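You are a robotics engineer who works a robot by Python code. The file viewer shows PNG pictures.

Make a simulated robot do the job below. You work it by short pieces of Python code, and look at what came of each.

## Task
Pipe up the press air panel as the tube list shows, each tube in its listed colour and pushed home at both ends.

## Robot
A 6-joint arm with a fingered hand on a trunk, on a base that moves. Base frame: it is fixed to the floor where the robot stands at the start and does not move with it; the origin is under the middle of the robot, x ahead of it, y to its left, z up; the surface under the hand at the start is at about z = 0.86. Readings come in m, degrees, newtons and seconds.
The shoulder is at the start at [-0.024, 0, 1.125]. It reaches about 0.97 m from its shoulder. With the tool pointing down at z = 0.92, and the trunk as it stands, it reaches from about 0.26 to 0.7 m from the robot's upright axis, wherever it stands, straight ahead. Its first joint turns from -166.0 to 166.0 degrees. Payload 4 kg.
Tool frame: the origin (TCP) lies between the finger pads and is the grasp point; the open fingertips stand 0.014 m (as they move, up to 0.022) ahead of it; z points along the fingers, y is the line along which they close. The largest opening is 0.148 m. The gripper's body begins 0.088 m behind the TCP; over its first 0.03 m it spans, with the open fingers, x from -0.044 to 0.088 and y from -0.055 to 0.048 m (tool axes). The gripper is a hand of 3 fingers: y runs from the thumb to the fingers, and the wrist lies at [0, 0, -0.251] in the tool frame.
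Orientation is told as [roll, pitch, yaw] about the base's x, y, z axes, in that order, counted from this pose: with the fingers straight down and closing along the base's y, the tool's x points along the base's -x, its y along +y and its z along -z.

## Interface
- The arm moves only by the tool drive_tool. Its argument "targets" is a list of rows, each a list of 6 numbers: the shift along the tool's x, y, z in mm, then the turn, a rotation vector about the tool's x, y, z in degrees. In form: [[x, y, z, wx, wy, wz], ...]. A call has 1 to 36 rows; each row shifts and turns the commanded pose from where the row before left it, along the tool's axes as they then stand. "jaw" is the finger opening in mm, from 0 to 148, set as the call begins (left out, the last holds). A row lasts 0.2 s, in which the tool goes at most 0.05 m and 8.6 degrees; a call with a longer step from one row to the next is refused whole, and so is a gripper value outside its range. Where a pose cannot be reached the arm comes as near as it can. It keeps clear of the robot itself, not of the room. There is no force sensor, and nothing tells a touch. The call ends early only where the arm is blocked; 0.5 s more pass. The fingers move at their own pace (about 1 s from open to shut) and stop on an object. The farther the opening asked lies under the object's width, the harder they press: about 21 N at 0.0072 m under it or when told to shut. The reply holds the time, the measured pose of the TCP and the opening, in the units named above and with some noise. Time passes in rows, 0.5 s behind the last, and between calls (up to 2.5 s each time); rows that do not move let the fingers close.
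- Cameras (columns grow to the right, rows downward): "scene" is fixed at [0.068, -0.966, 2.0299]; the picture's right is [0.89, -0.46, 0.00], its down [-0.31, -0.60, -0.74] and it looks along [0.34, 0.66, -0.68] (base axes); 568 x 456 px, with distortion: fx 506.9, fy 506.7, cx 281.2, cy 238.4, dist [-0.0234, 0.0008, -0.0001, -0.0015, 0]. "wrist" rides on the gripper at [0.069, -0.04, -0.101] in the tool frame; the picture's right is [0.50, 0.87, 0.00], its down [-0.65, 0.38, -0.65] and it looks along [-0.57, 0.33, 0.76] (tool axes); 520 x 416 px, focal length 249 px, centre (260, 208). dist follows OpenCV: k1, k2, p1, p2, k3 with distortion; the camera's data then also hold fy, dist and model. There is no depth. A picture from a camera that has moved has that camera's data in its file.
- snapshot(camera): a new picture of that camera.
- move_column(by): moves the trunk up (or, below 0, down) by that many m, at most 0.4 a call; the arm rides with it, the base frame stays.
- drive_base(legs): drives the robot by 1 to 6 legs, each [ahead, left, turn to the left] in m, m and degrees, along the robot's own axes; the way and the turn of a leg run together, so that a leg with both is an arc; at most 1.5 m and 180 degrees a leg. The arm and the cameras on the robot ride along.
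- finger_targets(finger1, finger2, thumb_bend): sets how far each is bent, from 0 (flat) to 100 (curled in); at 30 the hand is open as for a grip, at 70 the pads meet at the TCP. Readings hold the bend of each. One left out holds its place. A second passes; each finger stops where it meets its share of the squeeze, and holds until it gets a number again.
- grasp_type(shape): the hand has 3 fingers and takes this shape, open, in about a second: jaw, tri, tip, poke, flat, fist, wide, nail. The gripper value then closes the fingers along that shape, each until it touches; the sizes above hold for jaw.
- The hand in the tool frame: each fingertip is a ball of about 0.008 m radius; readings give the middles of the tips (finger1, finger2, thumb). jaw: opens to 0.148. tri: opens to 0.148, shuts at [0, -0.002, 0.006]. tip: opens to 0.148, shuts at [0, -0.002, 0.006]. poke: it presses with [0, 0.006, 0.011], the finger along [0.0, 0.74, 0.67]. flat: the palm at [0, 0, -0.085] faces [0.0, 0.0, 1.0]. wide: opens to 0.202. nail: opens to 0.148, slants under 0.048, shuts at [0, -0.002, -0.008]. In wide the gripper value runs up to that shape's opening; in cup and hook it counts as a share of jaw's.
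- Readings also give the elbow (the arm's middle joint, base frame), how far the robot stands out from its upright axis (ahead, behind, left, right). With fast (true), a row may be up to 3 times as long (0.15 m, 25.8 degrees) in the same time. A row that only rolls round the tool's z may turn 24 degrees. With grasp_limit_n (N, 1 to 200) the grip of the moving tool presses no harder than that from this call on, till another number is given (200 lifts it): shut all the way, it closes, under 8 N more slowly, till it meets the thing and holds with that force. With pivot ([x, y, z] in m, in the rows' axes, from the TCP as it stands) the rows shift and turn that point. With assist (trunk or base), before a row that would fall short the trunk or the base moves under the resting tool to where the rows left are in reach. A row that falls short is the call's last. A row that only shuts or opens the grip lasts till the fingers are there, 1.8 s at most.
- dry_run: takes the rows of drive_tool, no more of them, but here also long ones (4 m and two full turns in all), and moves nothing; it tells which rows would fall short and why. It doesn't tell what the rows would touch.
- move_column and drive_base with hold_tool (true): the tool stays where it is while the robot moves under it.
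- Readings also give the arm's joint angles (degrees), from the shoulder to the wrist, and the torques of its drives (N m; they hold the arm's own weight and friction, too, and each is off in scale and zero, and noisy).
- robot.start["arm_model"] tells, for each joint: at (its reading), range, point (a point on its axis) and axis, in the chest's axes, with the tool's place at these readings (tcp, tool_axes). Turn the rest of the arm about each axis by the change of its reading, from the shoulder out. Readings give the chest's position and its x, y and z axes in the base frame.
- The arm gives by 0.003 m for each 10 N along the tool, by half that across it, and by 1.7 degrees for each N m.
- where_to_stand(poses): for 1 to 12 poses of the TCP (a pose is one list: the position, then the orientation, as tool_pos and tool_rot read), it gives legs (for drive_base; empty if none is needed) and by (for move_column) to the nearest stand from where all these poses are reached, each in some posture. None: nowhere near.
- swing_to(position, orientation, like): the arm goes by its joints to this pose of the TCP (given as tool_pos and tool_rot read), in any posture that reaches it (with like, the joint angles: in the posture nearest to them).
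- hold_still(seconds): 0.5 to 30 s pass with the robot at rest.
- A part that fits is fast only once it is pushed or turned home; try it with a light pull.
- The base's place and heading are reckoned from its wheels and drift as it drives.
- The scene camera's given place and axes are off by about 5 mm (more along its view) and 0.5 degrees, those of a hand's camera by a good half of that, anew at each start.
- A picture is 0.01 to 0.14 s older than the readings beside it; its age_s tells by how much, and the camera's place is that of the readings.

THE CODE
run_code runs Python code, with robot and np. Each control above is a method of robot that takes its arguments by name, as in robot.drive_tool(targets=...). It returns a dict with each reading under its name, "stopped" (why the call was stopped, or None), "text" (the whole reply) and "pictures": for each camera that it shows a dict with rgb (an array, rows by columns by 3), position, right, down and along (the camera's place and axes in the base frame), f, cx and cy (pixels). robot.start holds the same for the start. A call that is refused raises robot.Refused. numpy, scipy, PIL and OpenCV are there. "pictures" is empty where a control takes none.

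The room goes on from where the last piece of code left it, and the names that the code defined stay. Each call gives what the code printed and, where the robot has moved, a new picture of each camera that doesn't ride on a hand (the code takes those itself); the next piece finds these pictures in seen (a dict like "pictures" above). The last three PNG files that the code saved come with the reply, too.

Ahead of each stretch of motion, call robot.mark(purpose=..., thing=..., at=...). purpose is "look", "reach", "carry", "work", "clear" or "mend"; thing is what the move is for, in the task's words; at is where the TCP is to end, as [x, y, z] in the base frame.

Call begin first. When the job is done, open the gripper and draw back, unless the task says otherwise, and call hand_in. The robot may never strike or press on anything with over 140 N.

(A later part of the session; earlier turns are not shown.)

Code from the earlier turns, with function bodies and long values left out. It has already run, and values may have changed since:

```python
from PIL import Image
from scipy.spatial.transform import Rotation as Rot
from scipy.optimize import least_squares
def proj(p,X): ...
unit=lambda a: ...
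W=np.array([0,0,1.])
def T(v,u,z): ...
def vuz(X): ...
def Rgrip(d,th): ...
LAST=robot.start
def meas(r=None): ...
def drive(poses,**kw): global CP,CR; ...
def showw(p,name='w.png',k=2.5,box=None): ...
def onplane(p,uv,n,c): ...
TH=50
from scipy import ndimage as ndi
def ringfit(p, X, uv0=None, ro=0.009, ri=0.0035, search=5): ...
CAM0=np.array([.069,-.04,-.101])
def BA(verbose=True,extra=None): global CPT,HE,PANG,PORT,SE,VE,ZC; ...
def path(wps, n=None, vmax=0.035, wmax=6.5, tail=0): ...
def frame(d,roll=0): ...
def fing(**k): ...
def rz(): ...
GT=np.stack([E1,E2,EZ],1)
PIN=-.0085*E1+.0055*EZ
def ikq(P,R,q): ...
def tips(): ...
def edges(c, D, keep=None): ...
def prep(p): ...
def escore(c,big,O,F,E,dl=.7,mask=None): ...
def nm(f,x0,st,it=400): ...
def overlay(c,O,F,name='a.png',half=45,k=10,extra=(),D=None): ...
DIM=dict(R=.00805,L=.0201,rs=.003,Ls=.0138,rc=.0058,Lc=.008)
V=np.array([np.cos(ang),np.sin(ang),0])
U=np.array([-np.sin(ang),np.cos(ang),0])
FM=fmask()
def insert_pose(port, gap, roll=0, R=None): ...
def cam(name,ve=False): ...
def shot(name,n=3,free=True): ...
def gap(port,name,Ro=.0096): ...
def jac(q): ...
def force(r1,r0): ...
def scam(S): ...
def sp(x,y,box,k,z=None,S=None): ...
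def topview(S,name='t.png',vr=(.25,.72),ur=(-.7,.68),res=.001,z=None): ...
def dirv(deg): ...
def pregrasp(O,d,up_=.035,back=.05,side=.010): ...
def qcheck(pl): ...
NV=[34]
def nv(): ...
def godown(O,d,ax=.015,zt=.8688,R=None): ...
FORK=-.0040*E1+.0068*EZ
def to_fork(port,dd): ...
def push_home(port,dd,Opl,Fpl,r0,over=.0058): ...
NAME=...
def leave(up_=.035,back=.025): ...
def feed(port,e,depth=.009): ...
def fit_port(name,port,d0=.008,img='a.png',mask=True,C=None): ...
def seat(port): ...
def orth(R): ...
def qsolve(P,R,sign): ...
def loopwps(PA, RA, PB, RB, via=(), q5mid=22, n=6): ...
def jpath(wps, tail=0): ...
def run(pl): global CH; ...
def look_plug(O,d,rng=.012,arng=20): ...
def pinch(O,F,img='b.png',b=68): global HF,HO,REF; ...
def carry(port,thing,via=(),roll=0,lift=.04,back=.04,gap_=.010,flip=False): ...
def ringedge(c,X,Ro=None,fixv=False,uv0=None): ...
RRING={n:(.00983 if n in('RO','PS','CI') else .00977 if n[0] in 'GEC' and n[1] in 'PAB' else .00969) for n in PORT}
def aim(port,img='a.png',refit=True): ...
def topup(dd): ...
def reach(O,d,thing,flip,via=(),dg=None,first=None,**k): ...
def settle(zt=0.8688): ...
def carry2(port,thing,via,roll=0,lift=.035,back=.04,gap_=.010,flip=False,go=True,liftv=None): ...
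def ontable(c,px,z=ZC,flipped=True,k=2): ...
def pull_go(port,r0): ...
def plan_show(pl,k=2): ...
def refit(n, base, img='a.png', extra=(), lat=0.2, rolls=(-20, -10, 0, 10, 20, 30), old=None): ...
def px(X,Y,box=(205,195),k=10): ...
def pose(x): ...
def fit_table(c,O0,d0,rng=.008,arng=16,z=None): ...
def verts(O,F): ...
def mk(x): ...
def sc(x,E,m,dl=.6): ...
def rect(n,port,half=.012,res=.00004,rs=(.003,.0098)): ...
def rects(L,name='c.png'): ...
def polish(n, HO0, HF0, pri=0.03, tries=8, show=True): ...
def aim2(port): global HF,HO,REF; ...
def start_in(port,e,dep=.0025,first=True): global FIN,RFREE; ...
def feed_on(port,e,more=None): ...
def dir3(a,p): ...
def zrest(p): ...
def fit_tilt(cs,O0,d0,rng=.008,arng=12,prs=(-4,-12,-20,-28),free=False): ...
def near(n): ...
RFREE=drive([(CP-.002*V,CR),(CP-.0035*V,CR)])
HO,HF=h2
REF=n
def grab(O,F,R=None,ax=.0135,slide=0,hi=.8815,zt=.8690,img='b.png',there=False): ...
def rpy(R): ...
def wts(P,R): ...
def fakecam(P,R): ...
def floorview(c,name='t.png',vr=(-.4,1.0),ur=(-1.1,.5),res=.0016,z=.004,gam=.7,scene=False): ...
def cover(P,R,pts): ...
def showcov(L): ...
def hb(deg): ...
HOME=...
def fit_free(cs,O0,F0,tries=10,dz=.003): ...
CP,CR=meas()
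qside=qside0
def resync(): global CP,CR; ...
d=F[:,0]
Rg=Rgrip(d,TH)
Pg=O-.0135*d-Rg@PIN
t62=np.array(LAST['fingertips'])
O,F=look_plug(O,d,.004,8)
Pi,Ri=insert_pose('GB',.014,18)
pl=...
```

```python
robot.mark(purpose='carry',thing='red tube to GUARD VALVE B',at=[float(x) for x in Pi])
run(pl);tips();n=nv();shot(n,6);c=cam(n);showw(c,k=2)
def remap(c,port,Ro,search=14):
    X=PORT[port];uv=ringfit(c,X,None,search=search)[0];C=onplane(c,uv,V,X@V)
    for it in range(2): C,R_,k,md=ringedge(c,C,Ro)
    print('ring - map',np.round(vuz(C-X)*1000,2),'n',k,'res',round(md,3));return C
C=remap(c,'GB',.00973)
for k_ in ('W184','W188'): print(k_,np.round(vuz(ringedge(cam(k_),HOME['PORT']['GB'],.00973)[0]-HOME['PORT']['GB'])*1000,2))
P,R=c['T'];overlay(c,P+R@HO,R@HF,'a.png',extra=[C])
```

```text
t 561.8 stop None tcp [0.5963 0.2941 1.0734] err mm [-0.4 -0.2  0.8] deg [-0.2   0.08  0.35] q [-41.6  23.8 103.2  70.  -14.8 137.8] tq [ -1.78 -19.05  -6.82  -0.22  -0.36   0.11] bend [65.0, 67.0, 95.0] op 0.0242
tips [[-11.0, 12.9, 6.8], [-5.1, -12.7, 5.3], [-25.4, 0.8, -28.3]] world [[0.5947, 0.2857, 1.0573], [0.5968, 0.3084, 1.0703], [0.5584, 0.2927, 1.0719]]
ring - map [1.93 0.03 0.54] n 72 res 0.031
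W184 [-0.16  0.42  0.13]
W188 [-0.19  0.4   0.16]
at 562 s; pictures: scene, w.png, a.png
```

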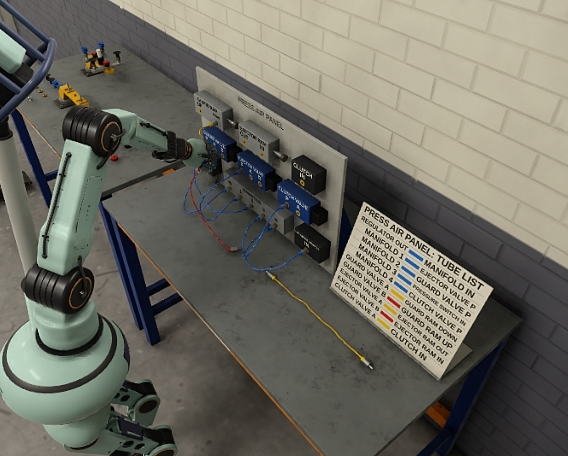

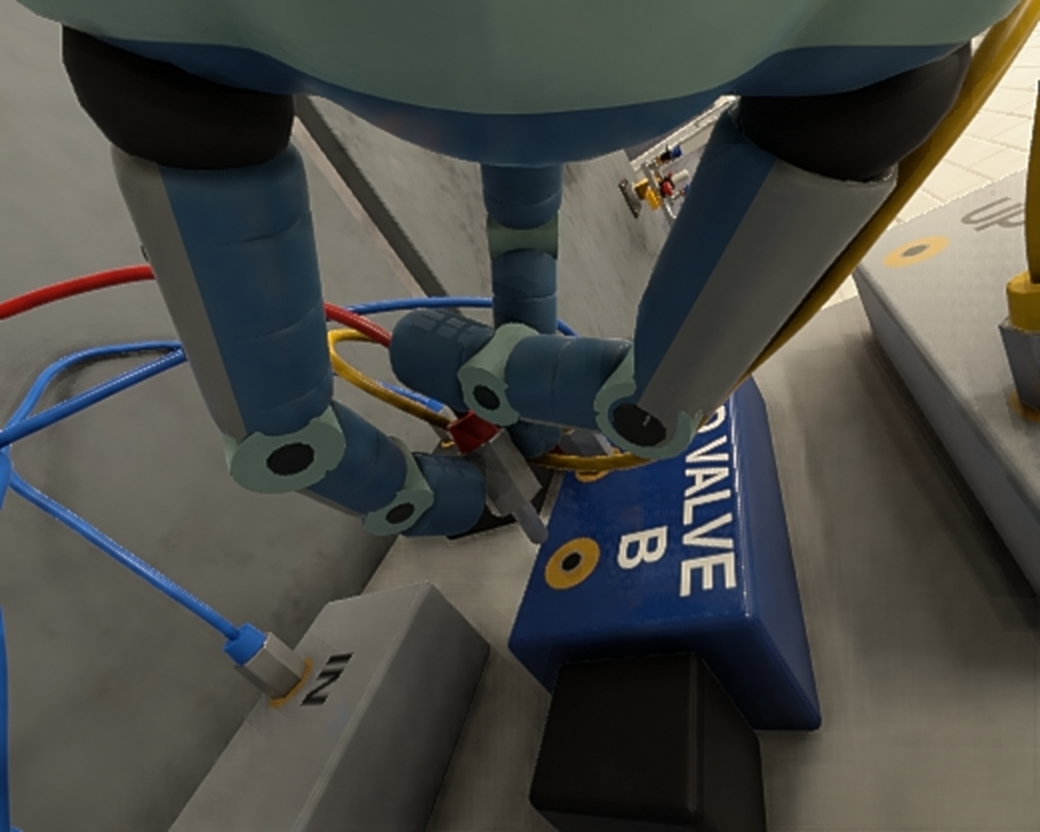

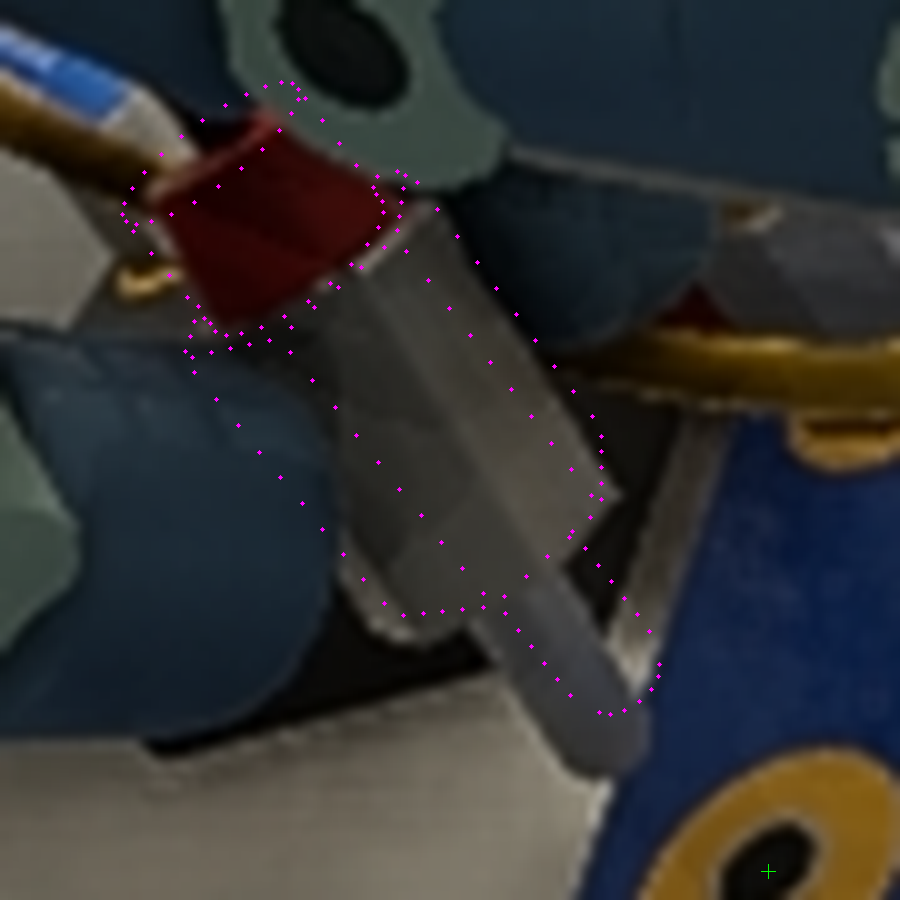

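```python
for k_ in PORT: PORT[k_]=HOME['PORT'][k_]-.005*U+.0023*V
def held_fit(n,HO0,HF0,lat=.25,tries=None,img='a.png'):
    # wide search for the held plug in the hand's own axes; the plug's axis has to pass midway between the fingertips
    c=cam(n);big=prep(c);P,R=c['T'];t=np.array(c['r']['fingertips']);mid=P+R@(t[0]+t[1])/2;lt=unit(R@(t[1]-t[0]));Fn=R@Rgrip([1,0,0],TH).T
    def pose(x):
        F=Fn@Rot.from_rotvec([0,x[4],x[5]]).as_matrix()@Rot.from_rotvec([x[3],0,0]).as_matrix();return mid+Fn@[0,x[1],x[2]]+x[0]*F[:,0],F
    def mk(x):
        O,F=pose(x);E=edges((c['position']-O)@F,DIM);uv=np.round(proj(c,O+E[0]@F.T)).astype(int).clip(0,415);return E,1.-FM[uv[:,1],uv[:,0]]
    def sc(x,E,m,dl=.6,lat=lat):
        O,F=pose(x);q=O+F[:,0]*((mid-O)@F[:,0]);return escore(c,big,O,F,E,dl,m)-lat*(((mid-q)@lt+.0003)/.001)**2
    cand=[]
    for ro in np.radians(np.arange(-30,30,10)):
        for pt in np.radians([-12,-6,0,6,12]):
            for yw in np.radians([-12,-6,0,6,12]):
                E,m=mk(np.array([.014,0,-.002,ro,pt,yw]))
                cand.append(max((sc(np.array([a,0,b,ro,pt,yw]),E,m,1.5),a,b,ro,pt,yw) for a in np.arange(.011,.0191,.0016) for b in np.arange(-.006,.0021,.0016)))
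    out=[]
    for _,a,b,ro,pt,yw in sorted(cand,reverse=True)[:10]:
        x=np.array([a,0,b,ro,pt,yw])
        for it in range(2): E,m=mk(x);x,s=nm(lambda y:sc(y,E,m),x,[.0005]*3+[.05,.025,.025],400)
        out.append((s,x))
    out.sort(key=lambda t:-t[0])
    for s,x in out[:5]:
        O,F=pose(x);print('%.2f'%s,'along,lat,up',np.round(x[:3]*1000,1),'roll,pitchdown,yaw',np.round(np.degrees(x[3:]),1),'tip(tool)',np.round(R.T@(O+.0138*F[:,0]-P)@GT*1000,1))
    O,F=pose(out[0][1]);return R.T@(O-P),R.T@F
h=held_fit(n,HO,HF);h2=polish(n,*h)
ims=[]
for hh in (h,h2):
    overlay(c,P+R@hh[0],R@hh[1],'a.png',extra=[C]);ims.append(((np.array(Image.open('a.png'))/255)**.6*255).astype(np.uint8))
Image.fromarray(np.hstack(ims)).save('a.png')
```

```text
7.39 along,lat,up [15.8  0.9 -3.1] roll,pitchdown,yaw [-38.7  -5.8 -11.8] tip(tool) [10.3  5.3 28.2]
7.39 along,lat,up [15.9  1.  -3.3] roll,pitchdown,yaw [-38.7  -5.8 -11.9] tip(tool) [10.3  5.2 28.4]
7.37 along,lat,up [15.8  0.9 -3.2] roll,pitchdown,yaw [ 21.4  -5.7 -11.9] tip(tool) [10.3  5.2 28.3]
7.03 along,lat,up [15.5  0.4 -2.3] roll,pitchdown,yaw [-36.6  -3.8 -10.7] tip(tool) [10.1  5.1 28.3]
7.02 along,lat,up [15.5  0.7 -2.8] roll,pitchdown,yaw [ -9.1  -5.3 -11.6] tip(tool) [10.3  5.3 28.1]
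 7.39 pitch 5.8 yaw -11.8 [-15.3  -0.9   3.2] [10.3  5.3 28.3]
 7.39 pitch 5.7 yaw -11.7 [-15.3  -0.8   3.1] [10.3  5.3 28.2]
 7.39 pitch 6.0 yaw -11.9 [-15.3  -1.    3.3] [10.3  5.2 28.4]
 7.39 pitch 5.8 yaw -11.8 [-15.3  -1.    3.3] [10.3  5.2 28.4]
at 562 s; pictures: a.png
```

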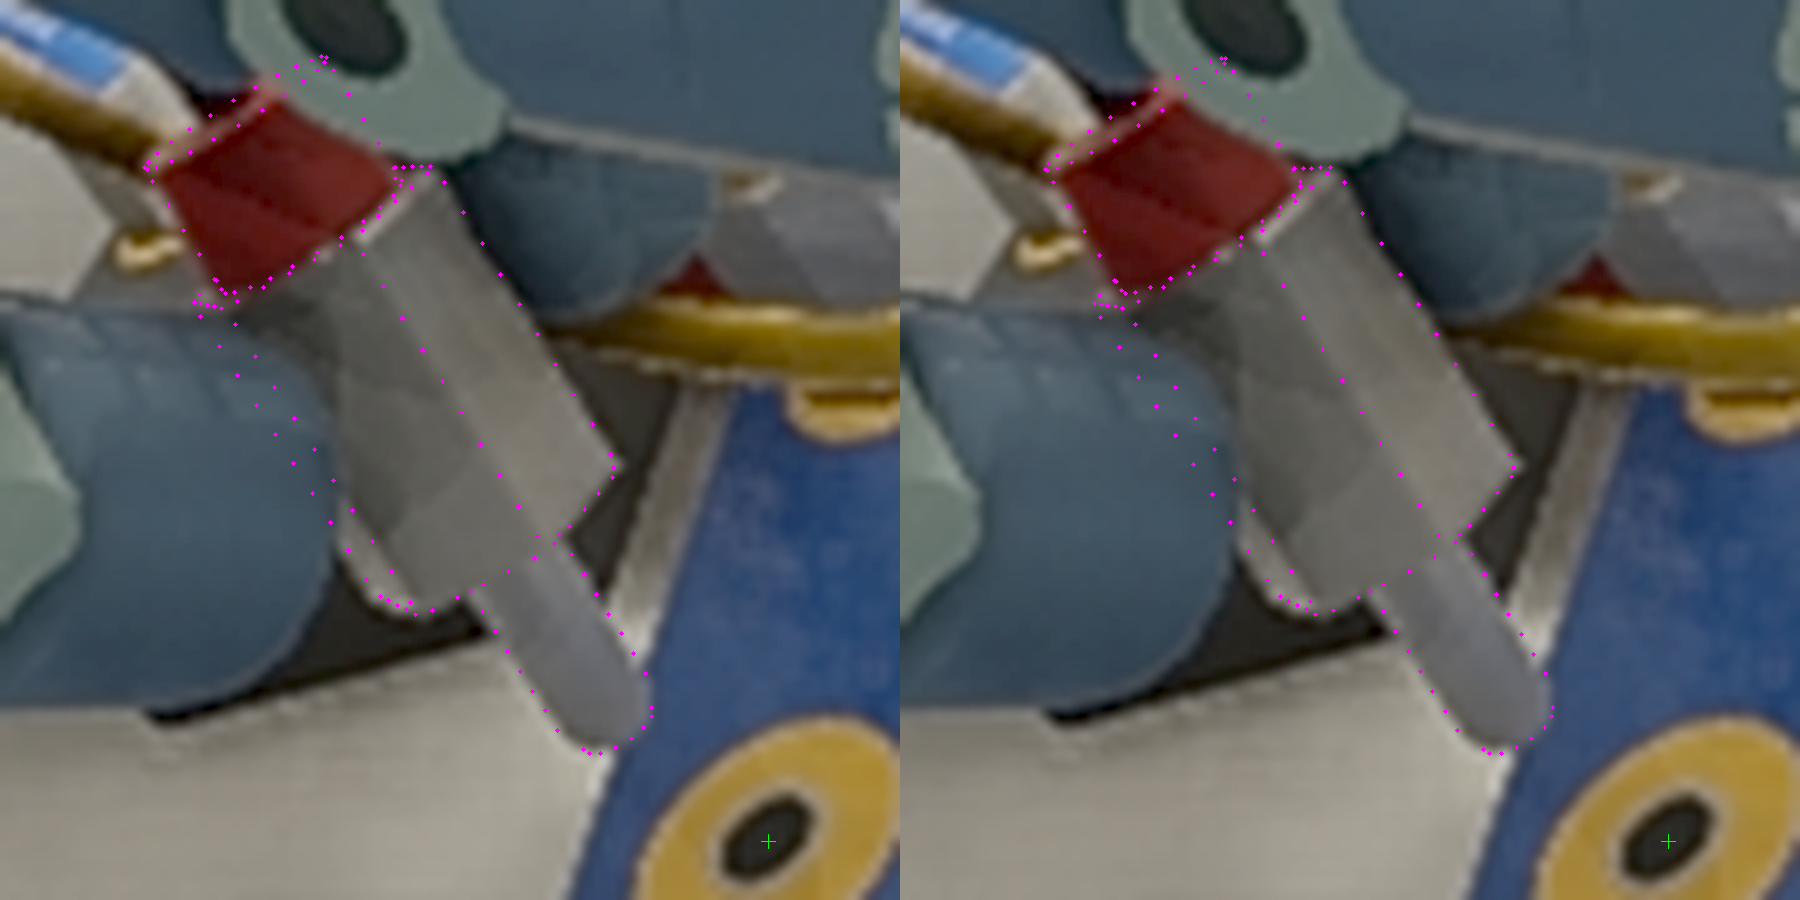

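```python
HO,HF=h2;REF=n
print(np.round(vuz(CR@HF[:,0]),3))
for roll in (0,4,8,12,18):
    Pi,Ri=insert_pose('GB',.009,roll);print(roll,np.round(ikq(Pi,Ri,LAST['joint angles'])),np.round(np.degrees(Rot.from_matrix(Ri@CR.T).magnitude()),1),'wrist',vuz(Pi-.251*Ri[:,2]),'cam',vuz(Pi+Ri@CAM0),'tips',np.round(vuz(Pi+np.array(LAST['fingertips'])[:2]@Ri.T),3).tolist())
```

```text
[ 0.977 -0.211  0.039]
0 [-42.  26.   0.  94. 125. -19.  64.] 21.9 wrist [0.4345 0.2599 1.2546] cam [0.5786 0.2209 1.1736] tips [[0.604, 0.285, 1.061], [0.602, 0.311, 1.067]]
4 [-41.  25.   0.  95. 125. -15.  65.] 18.7 wrist [0.4345 0.2465 1.2514] cam [0.5786 0.2132 1.1679] tips [[0.604, 0.285, 1.06], [0.602, 0.31, 1.067]]
8 [-39.  25.   0.  97. 126. -10.  67.] 15.9 wrist [0.4345 0.2333 1.2473] cam [0.5786 0.2059 1.1617] tips [[0.604, 0.285, 1.059], [0.602, 0.31, 1.068]]
12 [-38.  24.   0.  98. 125.  -6.  70.] 13.8 wrist [0.4345 0.2204 1.2423] cam [0.5786 0.1991 1.1549] tips [[0.604, 0.285, 1.058], [0.602, 0.309, 1.069]]
18 [-36.  24.   0. 101. -35.  -1. 232.] 12.4 wrist [0.4345 0.2019 1.2331] cam [0.5786 0.1897 1.144 ] tips [[0.604, 0.285, 1.057], [0.602, 0.308, 1.07]]
at 562 s; pictures: none, as the robot has not moved
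```

```python
Pi,Ri=insert_pose('GB',.009,6)
pl=path([(Pi,Ri,4.5)]);print([np.round(ikq(P,R,LAST['joint angles'])[4:]).tolist() for P,R in pl])
robot.mark(purpose='carry',thing='red tube to GUARD VALVE B',at=[float(x) for x in Pi])
run(pl);tips();n=nv();shot(n,6);c=cam(n);showw(c,k=2)
h=held_fit(n,HO,HF);HO,HF=polish(n,*h);REF=n;e=aim('GB',refit=False)
im=np.array(Image.open('a.png'));Image.fromarray(((im/255)**.6*255).astype(np.uint8)).save('a.png')
```

```text
[[75.0, -14.0, 131.0], [83.0, -13.0, 120.0], [94.0, -12.0, 105.0], [107.0, -12.0, 89.0], [118.0, -12.0, 75.0], [125.0, -13.0, 66.0]]
t 563.4 stop None tcp [0.6066 0.296  1.0741] err mm [ 2.1 -0.6  0.4] deg [ 0.12 -0.09  0.04] q [-39.9  25.1  96.2 125.5 -12.3  66. ] tq [ -1.18 -18.98  -7.8   -0.07   0.51   0.11] bend [65.0, 67.0, 94.0] op 0.0242
tips [[-11.0, 12.9, 6.8], [-5.1, -12.7, 5.3], [-25.4, 0.8, -28.3]] world [[0.6061, 0.2843, 1.0601], [0.6039, 0.3092, 1.0683], [0.5696, 0.287, 1.0758]]
7.66 along,lat,up [15.2  0.2 -2. ] roll,pitchdown,yaw [ 22.6  -4.4 -11. ] tip(tool) [10.3  5.5 27.6]
7.62 along,lat,up [15.6  0.7 -3. ] roll,pitchdown,yaw [ 21.2  -4.9 -11.5] tip(tool) [10.   5.2 28.4]
7.61 along,lat,up [16.1  1.2 -3.9] roll,pitchdown,yaw [-39.9  -5.8 -11.8] tip(tool) [10.   5.  28.9]
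7.26 along,lat,up [15.7  0.8 -3.1] roll,pitchdown,yaw [ 12.1  -5.  -11.6] tip(tool) [10.   5.2 28.4]
6.85 along,lat,up [14.9  0.6 -1.5] roll,pitchdown,yaw [-33.2  -3.2 -12.6] tip(tool) [10.   5.7 27.4]
 7.74 pitch 4.6 yaw -11.2 [-15.2  -0.6   2.8] [10.   5.2 28.3]
 7.69 pitch 4.7 yaw -11.3 [-15.2  -0.6   2.8] [10.1  5.3 28.2]
 7.69 pitch 4.4 yaw -11.2 [-15.1  -0.6   2.7] [10.   5.2 28.3]
 7.69 pitch 4.5 yaw -11.1 [-15.1  -0.4   2.6] [10.1  5.3 28.1]
W227 ring R 9.95 n 72 ring-map [-0.5  2.  -0.4] size-plane -1.5 tip shift [0. 0. 0.] 
port - tip mm [ 7.99  2.44 -0.15] axis left 0.9 up -1.4 deg
at 564 s; pictures: scene, w.png, a.png
```

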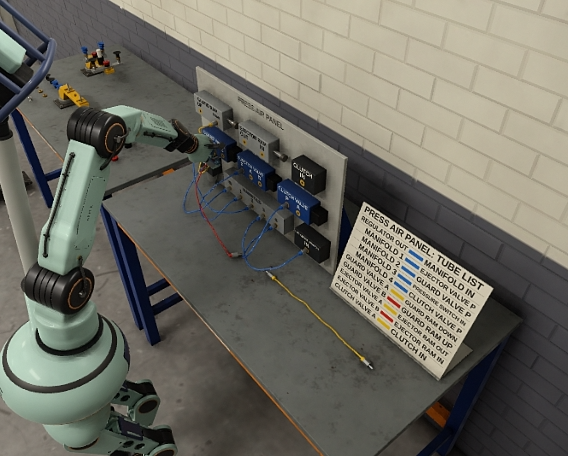

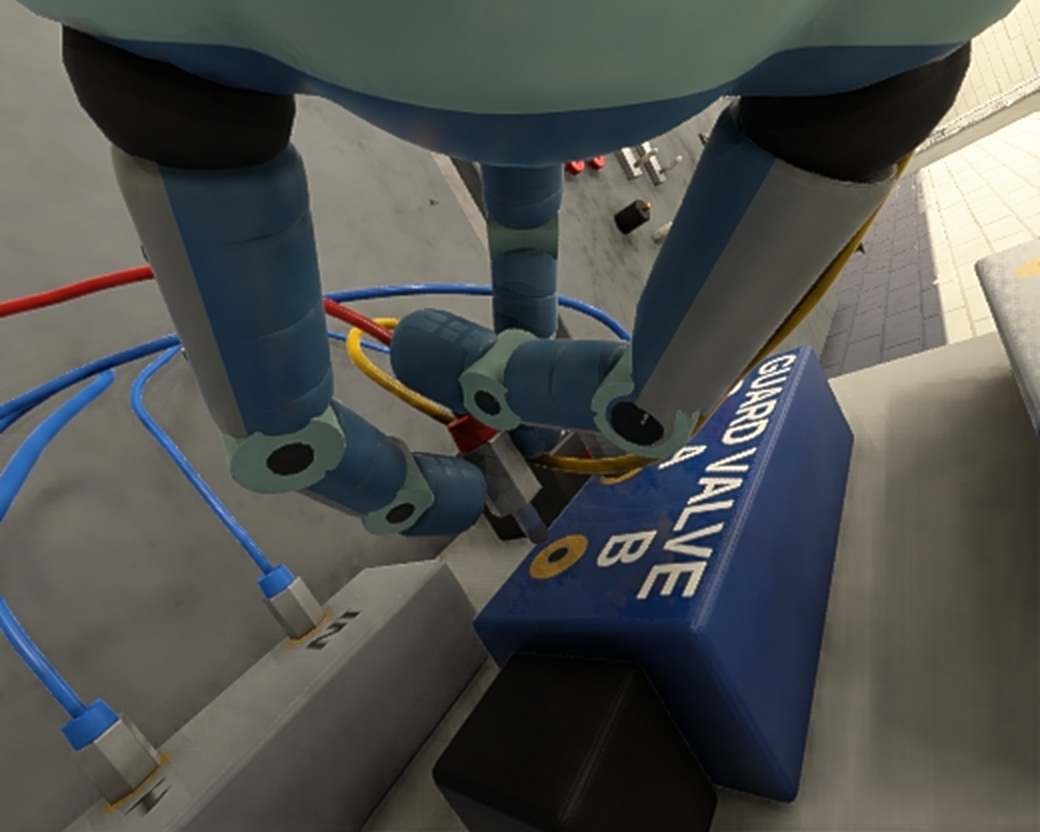

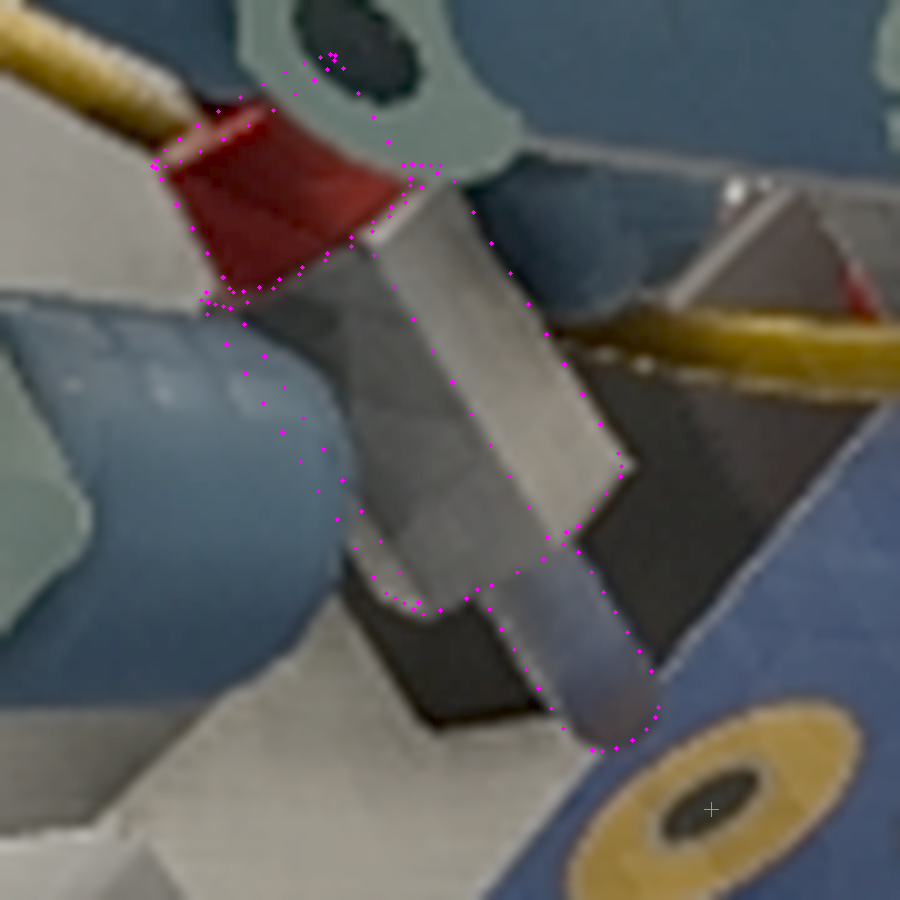

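```python
def ringpts(c,C,R_=.0097):
    img=np.asarray(c['rgb'],np.float32);Y=img[...,0]*.6+img[...,1]*.4-img[...,2];th=np.arange(120)*np.pi/60;pts=[];rr=np.linspace(R_-.003,R_+.003,61)
    for dd in np.cos(th)[:,None]*U+np.sin(th)[:,None]*W:
        q=proj(c,C+rr[:,None]*dd);y=ndi.map_coordinates(Y,[q[:,1],q[:,0]],order=3,mode='nearest');hi,lo=y[3:14].mean(),y[-9:].mean()
        if hi<30 or hi-lo<.5*hi: continue
        m=(hi+lo)/2;k=np.where((y[:-1]>=m)&(y[1:]<m))[0]
        if len(k)==1: k=k[0];pts.append(q[k]+(q[k+1]-q[k])*(y[k]-m)/(y[k]-y[k+1]))
    return np.array(pts)
def ringsize(c,X,Ro=.0097,bias=None):
    # ring pose with a blur allowance in pixels
    C=ringedge(c,X)[0];pts=ringpts(c,C);th=np.linspace(0,2*np.pi,361)[:-1];dirs=np.cos(th)[:,None]*U+np.sin(th)[:,None]*W
    def res(x):
        q=proj(c,T(*x[:3])+Ro*dirs);tn=np.roll(q,-1,0)-np.roll(q,1,0);nn=np.c_[tn[:,1],-tn[:,0]];nn/=np.linalg.norm(nn,axis=1)[:,None];nn*=np.sign(((q-q.mean(0))*nn).sum(1))[:,None]
        i=np.linalg.norm(pts[:,None]-q[None],axis=2).argmin(1);return (((pts-q[i])*nn[i]).sum(1)-(x[3] if bias is None else bias))/.1
    s=least_squares(res,[*vuz(C),0],loss='cauchy',x_scale=[.001,.001,.001,.1]);return T(*s.x[:3]),s.x[3],len(pts)
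def remeas(n):
    c=dict(cam(n));P0,R0_=c['T'];P=np.mean([c['raw'][0],meas(c['r'])[0]],0);c['position']=c['position']+P-P0;c['T']=(P,R0_);return c
for n_,X in (('W184',HOME['PORT']['GB']),('W188',HOME['PORT']['GB']),('W162',HOME['PORT']['GA']),('W225',PORT['GB']),('W226',PORT['GB']),('W227',PORT['GB'])):
    c_=remeas(n_);los=unit(X-c_['position']);C1=ringedge(c_,X)[0];Cs,b,k=ringsize(c_,X);C0=ringsize(c_,X,bias=.1)[0]
    print(n_,'los',np.round(vuz(los),2),'plane',np.round(vuz(C1-X)*1000,1),'size+blur',np.round(vuz(Cs-X)*1000,1),'blur px %.2f'%b,k,'blur .1',np.round(vuz(C0-X)*1000,1))
```

```text
W184 los [ 0.61  0.67 -0.43] plane [-0.   1.7 -0.4] size+blur [ 2.   4.  -1.8] blur px 0.27 120 blur .1 [ 0.7  2.5 -0.9]
W188 los [ 0.61  0.67 -0.43] plane [-0.   1.7 -0.4] size+blur [ 2.   3.9 -1.8] blur px 0.26 120 blur .1 [ 0.7  2.4 -0.8]
W162 los [ 0.6   0.42 -0.68] plane [-0.   0.5 -1.6] size+blur [ 1.5  1.6 -3.3] blur px 0.24 120 blur .1 [ 0.4  0.8 -2.1]
W225 los [ 0.6   0.61 -0.52] plane [-0.   0.8  0.3] size+blur [ 1.3  2.2 -0.9] blur px 0.16 120 blur .1 [ 0.8  1.7 -0.5]
W226 los [ 0.42  0.59 -0.69] plane [-0.   2.1 -0.7] size+blur [ 0.7  3.1 -1.9] blur px 0.22 120 blur .1 [ 0.   2.1 -0.8]
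W227 los [ 0.42  0.59 -0.69] plane [-0.   2.1 -0.7] size+blur [ 0.7  3.1 -1.9] blur px 0.22 120 blur .1 [ 0.   2.1 -0.8]
at 564 s; pictures: none, as the robot has not moved
```

```python
for k_ in PORT: PORT[k_]=HOME['PORT'][k_]-.0035*U+.0025*V
CW=HOME['PORT']['GB']-.005*U+.0023*V+T(.0001,.002,-.0006)
def aim3(port,img='c.png',k=3):
    # ring centre on the picture's ray, at the distance carried along from the last estimate
    n=nv();shot(n,k,free=False);c=cam(n);P,R=c['T'];C1=ringedge(c,CW)[0];r=unit(C1-c['position']);C=c['position']+r*((CW-c['position'])@r)
    overlay(c,P+R@HO,R@HF,img,extra=[C]);e=C-(P+R@(HO+.0138*HF[:,0]));a=vuz(R@HF[:,0])
    print(n,'ring moved',np.round(vuz(C-CW)*1000,1),'port - tip mm',np.round(vuz(e)*1000,2),'axis left %.1f up %.1f'%(np.degrees(a[1]),np.degrees(a[2])));return e
def start3(port,e,dep=.003):
    global RFREE,FIN
    robot.mark(purpose='work',thing='push the tube home in '+NAME[port],at=[float(x) for x in CP+e+.009*V])
    P=meas()[0];lag=-.001*V;tgt=P+e-.0028*V-lag;lat=(tgt-CP)-((tgt-CP)@V)*V;lat=.5*(lat+e-(e@V)*V);g=(tgt-CP)@V
    RFREE=drive([(CP+lat*min(1,k*2)+k*g*V,CR) for k in(.3,.6,.85,1)])
    e=aim3(port,'c.png');n0='W%d'%NV[0];lat=(e-(e@V)*V)
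    if np.linalg.norm(lat)>.0009 and e@V>.0015:
        RFREE=drive([(CP+.85*lat+.5*(e@V-.001)*V,CR),(CP+.85*lat+(e@V-.001)*V,CR)]);e=aim3(port,'c.png');n0='W%d'%NV[0];lat=(e-(e@V)*V)
    assert np.linalg.norm(lat)<.002;g=e@V+dep
    r=drive([(CP+.7*lat+k*V,CR) for k in(g*.3,g*.65,g)]);FIN=force(r,RFREE);print('force',np.round(FIN,1));tips()
    e=aim3(port,'b.png')
    Image.fromarray(np.hstack([rect(n0,port),rect('W%d'%NV[0],port)])).save('a.png');return e
e=aim3('GB');e=start3('GB',e)
```

```text
W228 ring moved [-0.1  0.  -0.1] port - tip mm [ 8.07  2.57 -0.3 ] axis left 0.9 up -1.4
t 564.6 stop None tcp [0.6146 0.2965 1.0737] err mm [ 1.7 -2.4  0.1] deg [ 0.12 -0.09  0.04] q [-39.6  26.   94.5 128.9 -12.6  62.4] tq [ -1.14 -19.37  -7.63  -0.17   0.66   0.14] bend [65.0, 67.0, 95.0] op 0.0247
W229 ring moved [ 0.4 -0.2  0. ] port - tip mm [ 0.08  1.02 -0.37] axis left 0.9 up -1.3
t 565.7 stop None tcp [0.6168 0.2987 1.0742] err mm [ 0.8 -0.9  0.8] deg [ 0.21 -0.07  0.04] q [-39.7  26.4  93.7 130.1 -12.8  61.2] tq [ -1.36 -20.28  -7.83  -0.15   0.86   0.04] bend [65.0, 68.0, 96.0] op 0.0239
force [-0.3  0.3  1. ]
tips [[-12.4, 12.9, 6.8], [-4.2, -13.0, 4.4], [-25.4, 0.8, -28.3]] world [[0.6153, 0.2869, 1.0592], [0.6141, 0.3121, 1.0697], [0.5798, 0.2898, 1.0759]]
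W230 ring moved [-0.1 -0.4 -0.3] port - tip mm [-2.3  -0.53 -0.72] axis left 0.9 up -1.4
W229 [ 0.38  0.6  -0.71]
W230 [ 0.36  0.59 -0.72]
at 566 s; pictures: scene, c.png, b.png, a.png
```

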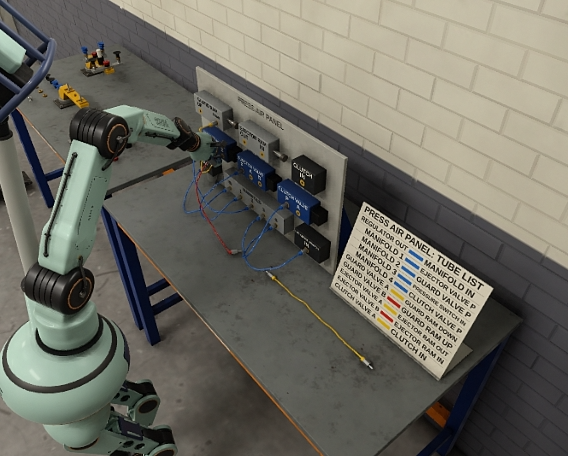

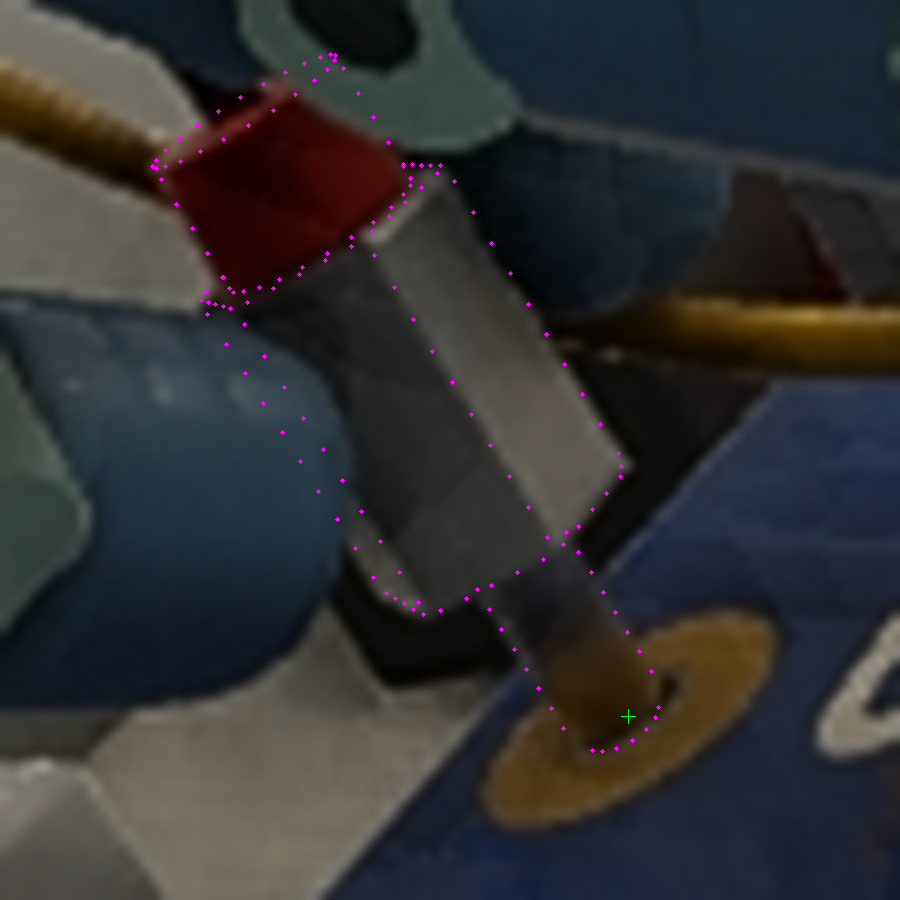

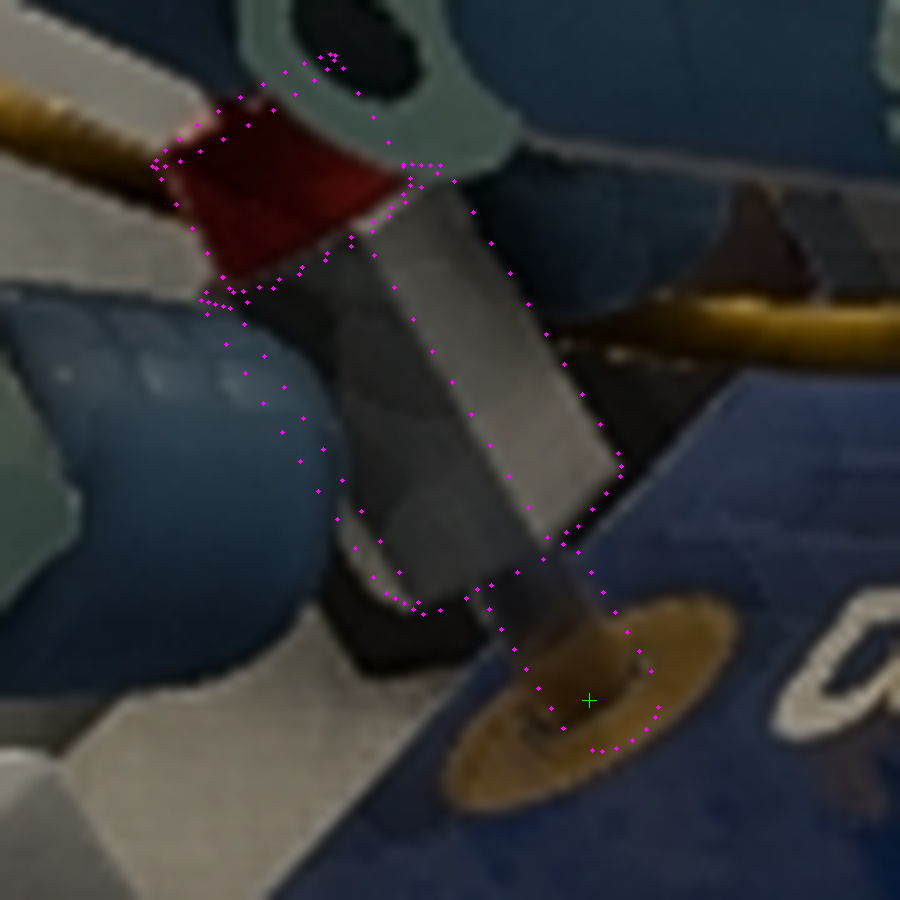

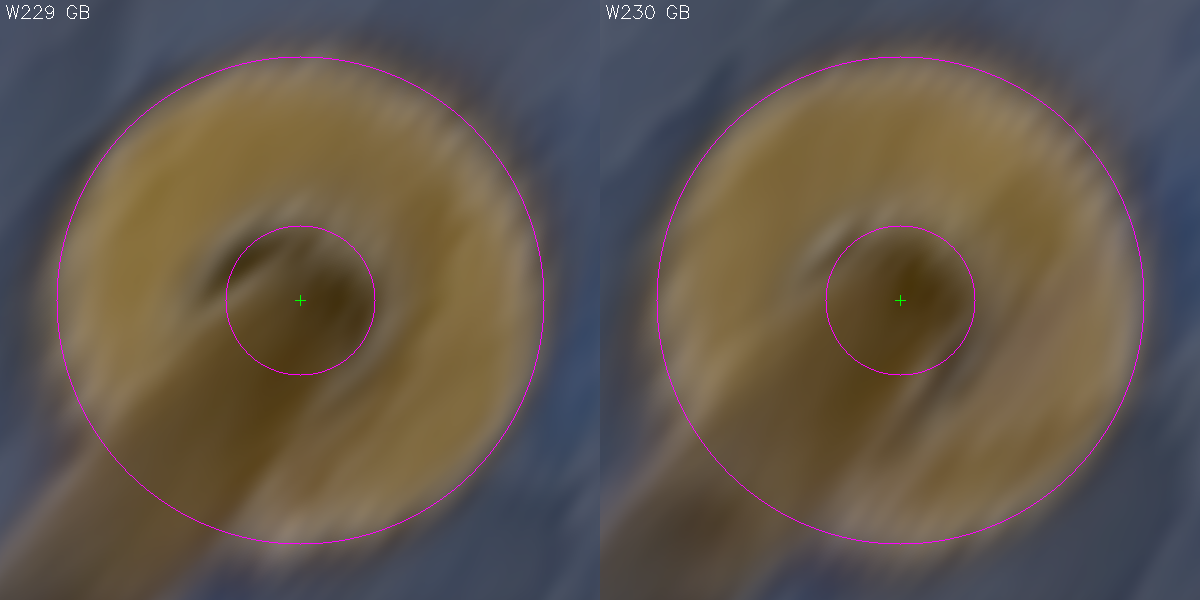

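```python
dd=feed_on('GB',e*1.6,more=.004);print(dd)
```

```text
W230 shoulder off face 11.5 mm roll,pitch,yaw [29.2 -0.9 -3.9] score 7.34 pinch in plug [-15.5  -2.8   4.9] ring-map [-0.   0.4 -1.3]
t 566.7 stop None tcp [0.6182 0.2971 1.0747] err mm [-1.8 -2.1  1.1] deg [0.05 0.2  0.28] q [-39.3  26.6  93.2 132.2 -12.8  58.9] tq [  0.42 -20.05  -8.85  -0.22   0.66   0.04] bend [65.0, 67.0, 95.0] op 0.0233
fed 4.0 force [ 2.9 -1.   0.6]
tips [[-12.7, 12.0, 6.8], [-4.7, -12.8, 5.3], [-25.4, 0.8, -28.3]] world [[0.6163, 0.2861, 1.0596], [0.6157, 0.3104, 1.0691], [0.5813, 0.288, 1.0766]]
W231 shoulder off face 10.5 mm roll,pitch,yaw [28.1 -0.9 -1.4] score 7.20 pinch in plug [-15.1  -4.5   6.8] ring-map [-0.  2. -3.]
0.010511381102965275
at 567 s; pictures: scene, c.png, a.png
```

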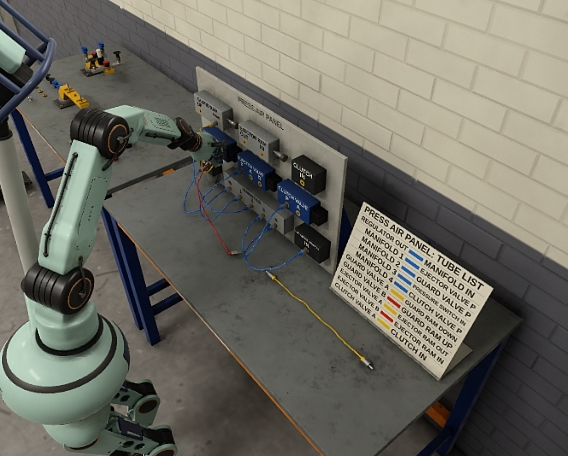

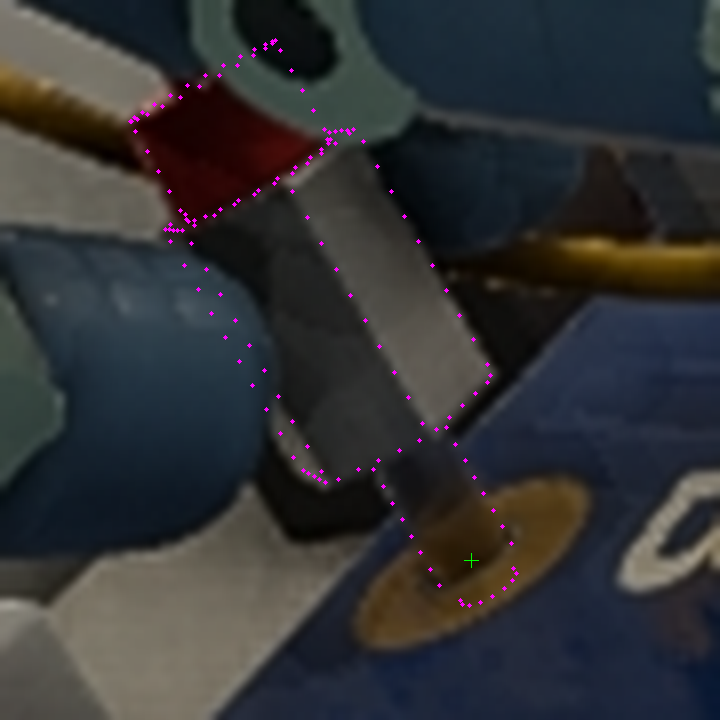

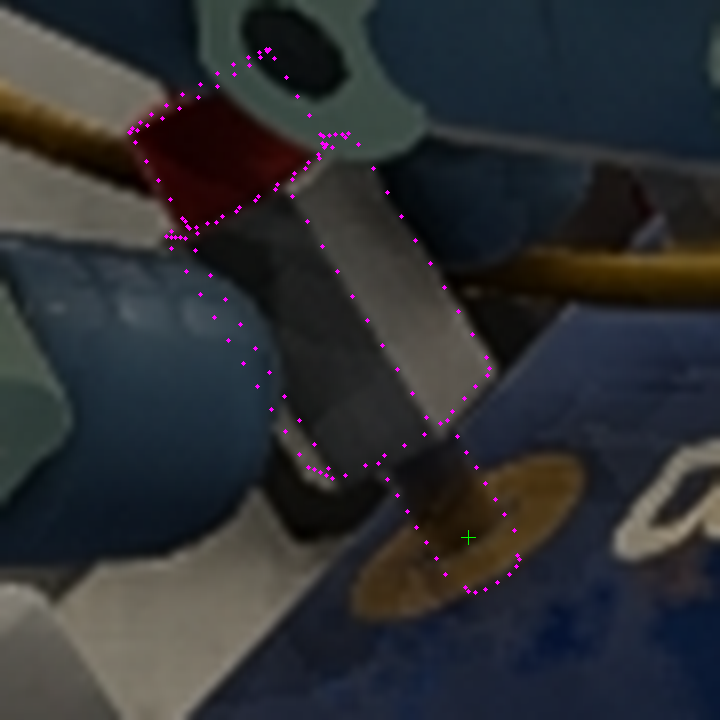

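```python
r=drive([(CP+k*.005*V,CR) for k in(.35,.7,1)]);print('force',np.round(force(r,RFREE),1));tips()
n=nv();shot(n,3,free=False);c=cam(n);C1=ringedge(c,CW)[0];r_=unit(C1-c['position']);C=c['position']+r_*((CW-c['position'])@r_);print(vuz(C-CW)*1000)
dd=fit_port(n,'GB',C=C)[0];showw(c,k=2)
```

```text
t 567.9 stop None tcp [0.6223 0.297  1.0732] err mm [-2.7 -2.2 -0.4] deg [-0.04  0.18  0.28] q [-39.2  27.3  92.1 134.1 -13.   56.9] tq [  0.   -19.69  -9.68  -0.24   0.96   0.03] bend [65.0, 67.0, 96.0] op 0.0229
force [4.5 0.2 0.3]
tips [[-14.4, 12.5, 6.9], [-4.7, -12.8, 5.3], [-25.4, 0.8, -28.3]] world [[0.6194, 0.2854, 1.0568], [0.6199, 0.3103, 1.0676], [0.5855, 0.2879, 1.0751]]
[-0.5733 -0.2004 -0.4153]
W232 shoulder off face 7.0 mm roll,pitch,yaw [30.4 -2.5 -3.6] score 7.22 pinch in plug [-13.3  -3.4   4.6] ring-map [-0.7  0.3 -1. ]
at 568 s; pictures: scene, a.png, w.png
```

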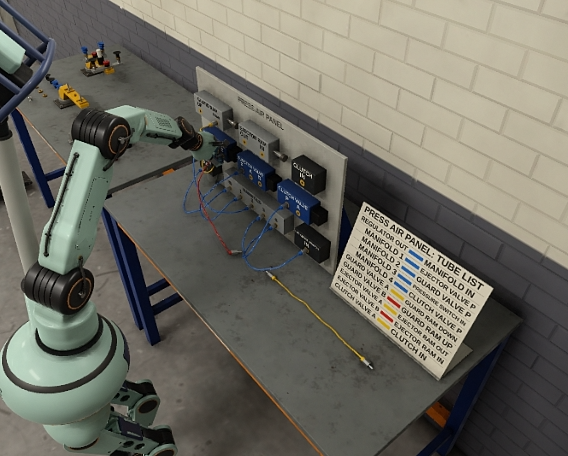

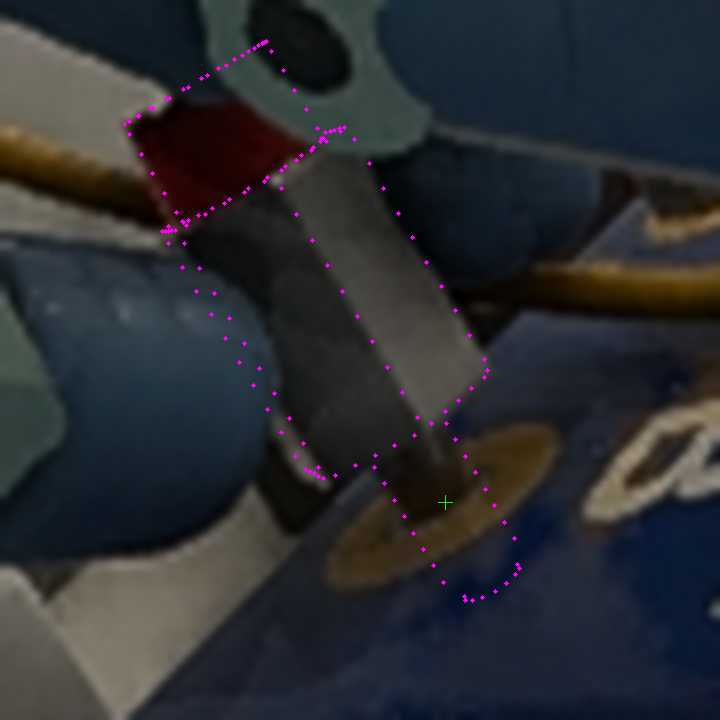

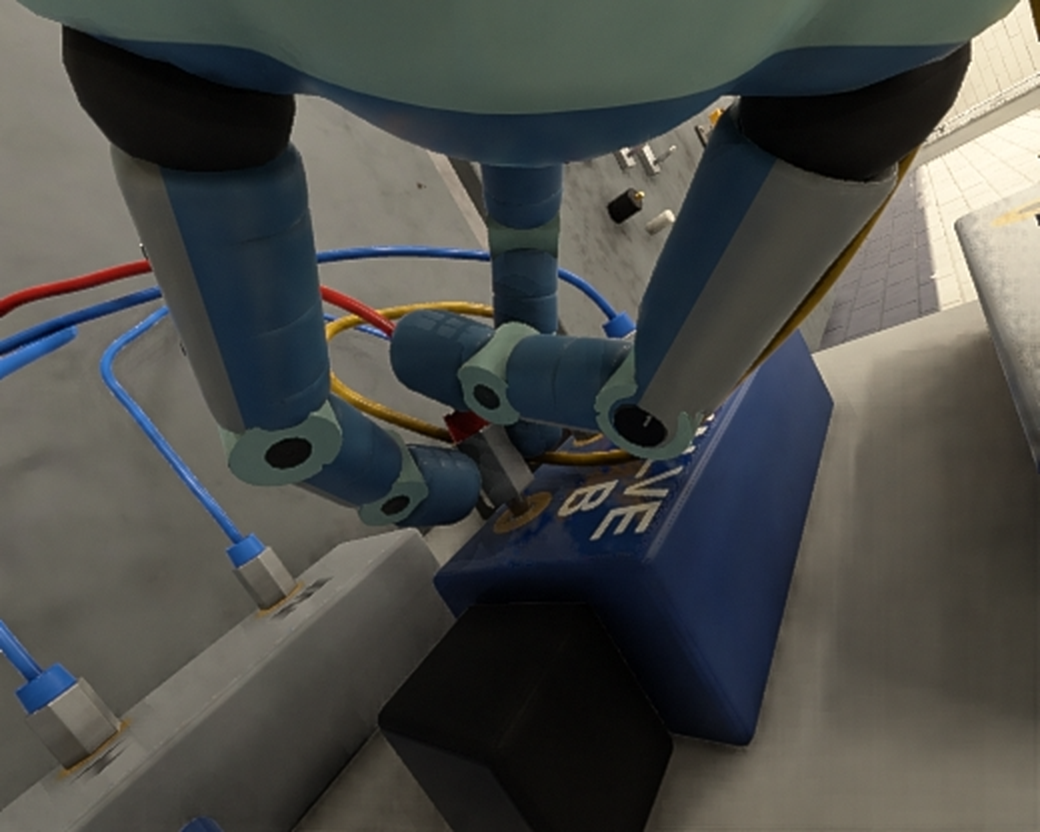

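```python
PORT['GB']=CW-.0004*V
fing(finger1=62.5,finger2=62.5)
n=nv();shot(n,2,free=False);dd,O_,F_=fit_port(n,'GB',img='b.png',mask=False);assert dd<.0105 and abs(F_[:,0]@V)>.98
Rf=Rot.from_rotvec(V*np.radians(10)).as_matrix()@Rgrip(dirv(2),TH);rear=CW-(dd+.028)*F_[:,0];tgt=.7*(CW-(dd+.028)*V)+.3*rear-.0085*V
Pf=tgt-Rf@FORK-T(.001,.0003,.001);print('to fork',np.round(vuz(Pf-CP)*1000,1),np.round(ikq(Pf,Rf,LAST['joint angles'])))
r0=drive(path([(Pf,Rf,4)]));tips();fing(finger1=70,finger2=70)
n=nv();shot(n,2,free=False);dd,Opl,Fpl=fit_port(n,'GB',img='c.png');showw(cam(n),k=2)
```

```text
t 569.3 stop None tcp [0.6259 0.2972 1.0731] err mm [ 1.  -2.  -0.5] deg [ 0.02 -0.11  0.04] q [-39.1  27.5  91.8 133.8 -13.   57.1] tq [ -1.58 -20.45  -7.29  -0.12   0.64   0.12] bend [62.0, 62.0, 96.0] op 0.026
tips [[-12.5, 19.2, 6.3], [-10.4, -20.2, 6.2], [-25.4, 0.8, -28.3]] world [[0.6254, 0.2791, 1.0577], [0.6186, 0.3175, 1.0637], [0.589, 0.2882, 1.0748]]
W233 shoulder off face 7.0 mm roll,pitch,yaw [27.  -1.8 -4.1] score 6.22 pinch in plug [-12.2  -2.7   3.5] ring-map [-0.  -0.9 -3.6]
to fork [-30.9   0.6  -7.7] [-44.  25.   0. 101.  84. -20. 119.]
t 570.6 stop None tcp [0.5947 0.3001 1.068 ] err mm [0.6 0.3 2.1] deg [-0.1   0.15 -0.1 ] q [-44.2  25.5 100.8  85.2 -20.3 117.9] tq [ -1.62 -18.46  -7.13  -0.15  -0.23   0.02] bend [62.0, 62.0, 96.0] op 0.027
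tips [[-11.5, 20.4, 6.8], [-10.4, -20.2, 6.2], [-25.4, 0.8, -28.3]] world [[0.5931, 0.2822, 1.0515], [0.592, 0.322, 1.0597], [0.5567, 0.2983, 1.0665]]
t 571.9 stop None tcp [0.5947 0.2999 1.0678] err mm [0.6 0.1 1.9] deg [ 0.21 -0.04  0.07] q [-44.1  25.4 101.1  83.4 -20.2 119.8] tq [ -1.42 -19.53  -7.35  -0.24  -0.16   0.07] bend [69.0, 69.0, 99.0] op 0.0256
tips [[-4.2, 8.4, 6.4], [-5.3, -9.2, 6.0], [-25.4, 0.8, -28.3]] world [[0.5972, 0.293, 1.0591], [0.5956, 0.3104, 1.0616], [0.5568, 0.2979, 1.0662]]
W234 shoulder off face 7.2 mm roll,pitch,yaw [-31.1   1.2  -1.4] score 6.38 pinch in plug [-37.4   1.   -1.7] ring-map [-0.  -0.2  0.4]
at 572 s; pictures: scene, b.png, c.png, w.png
```

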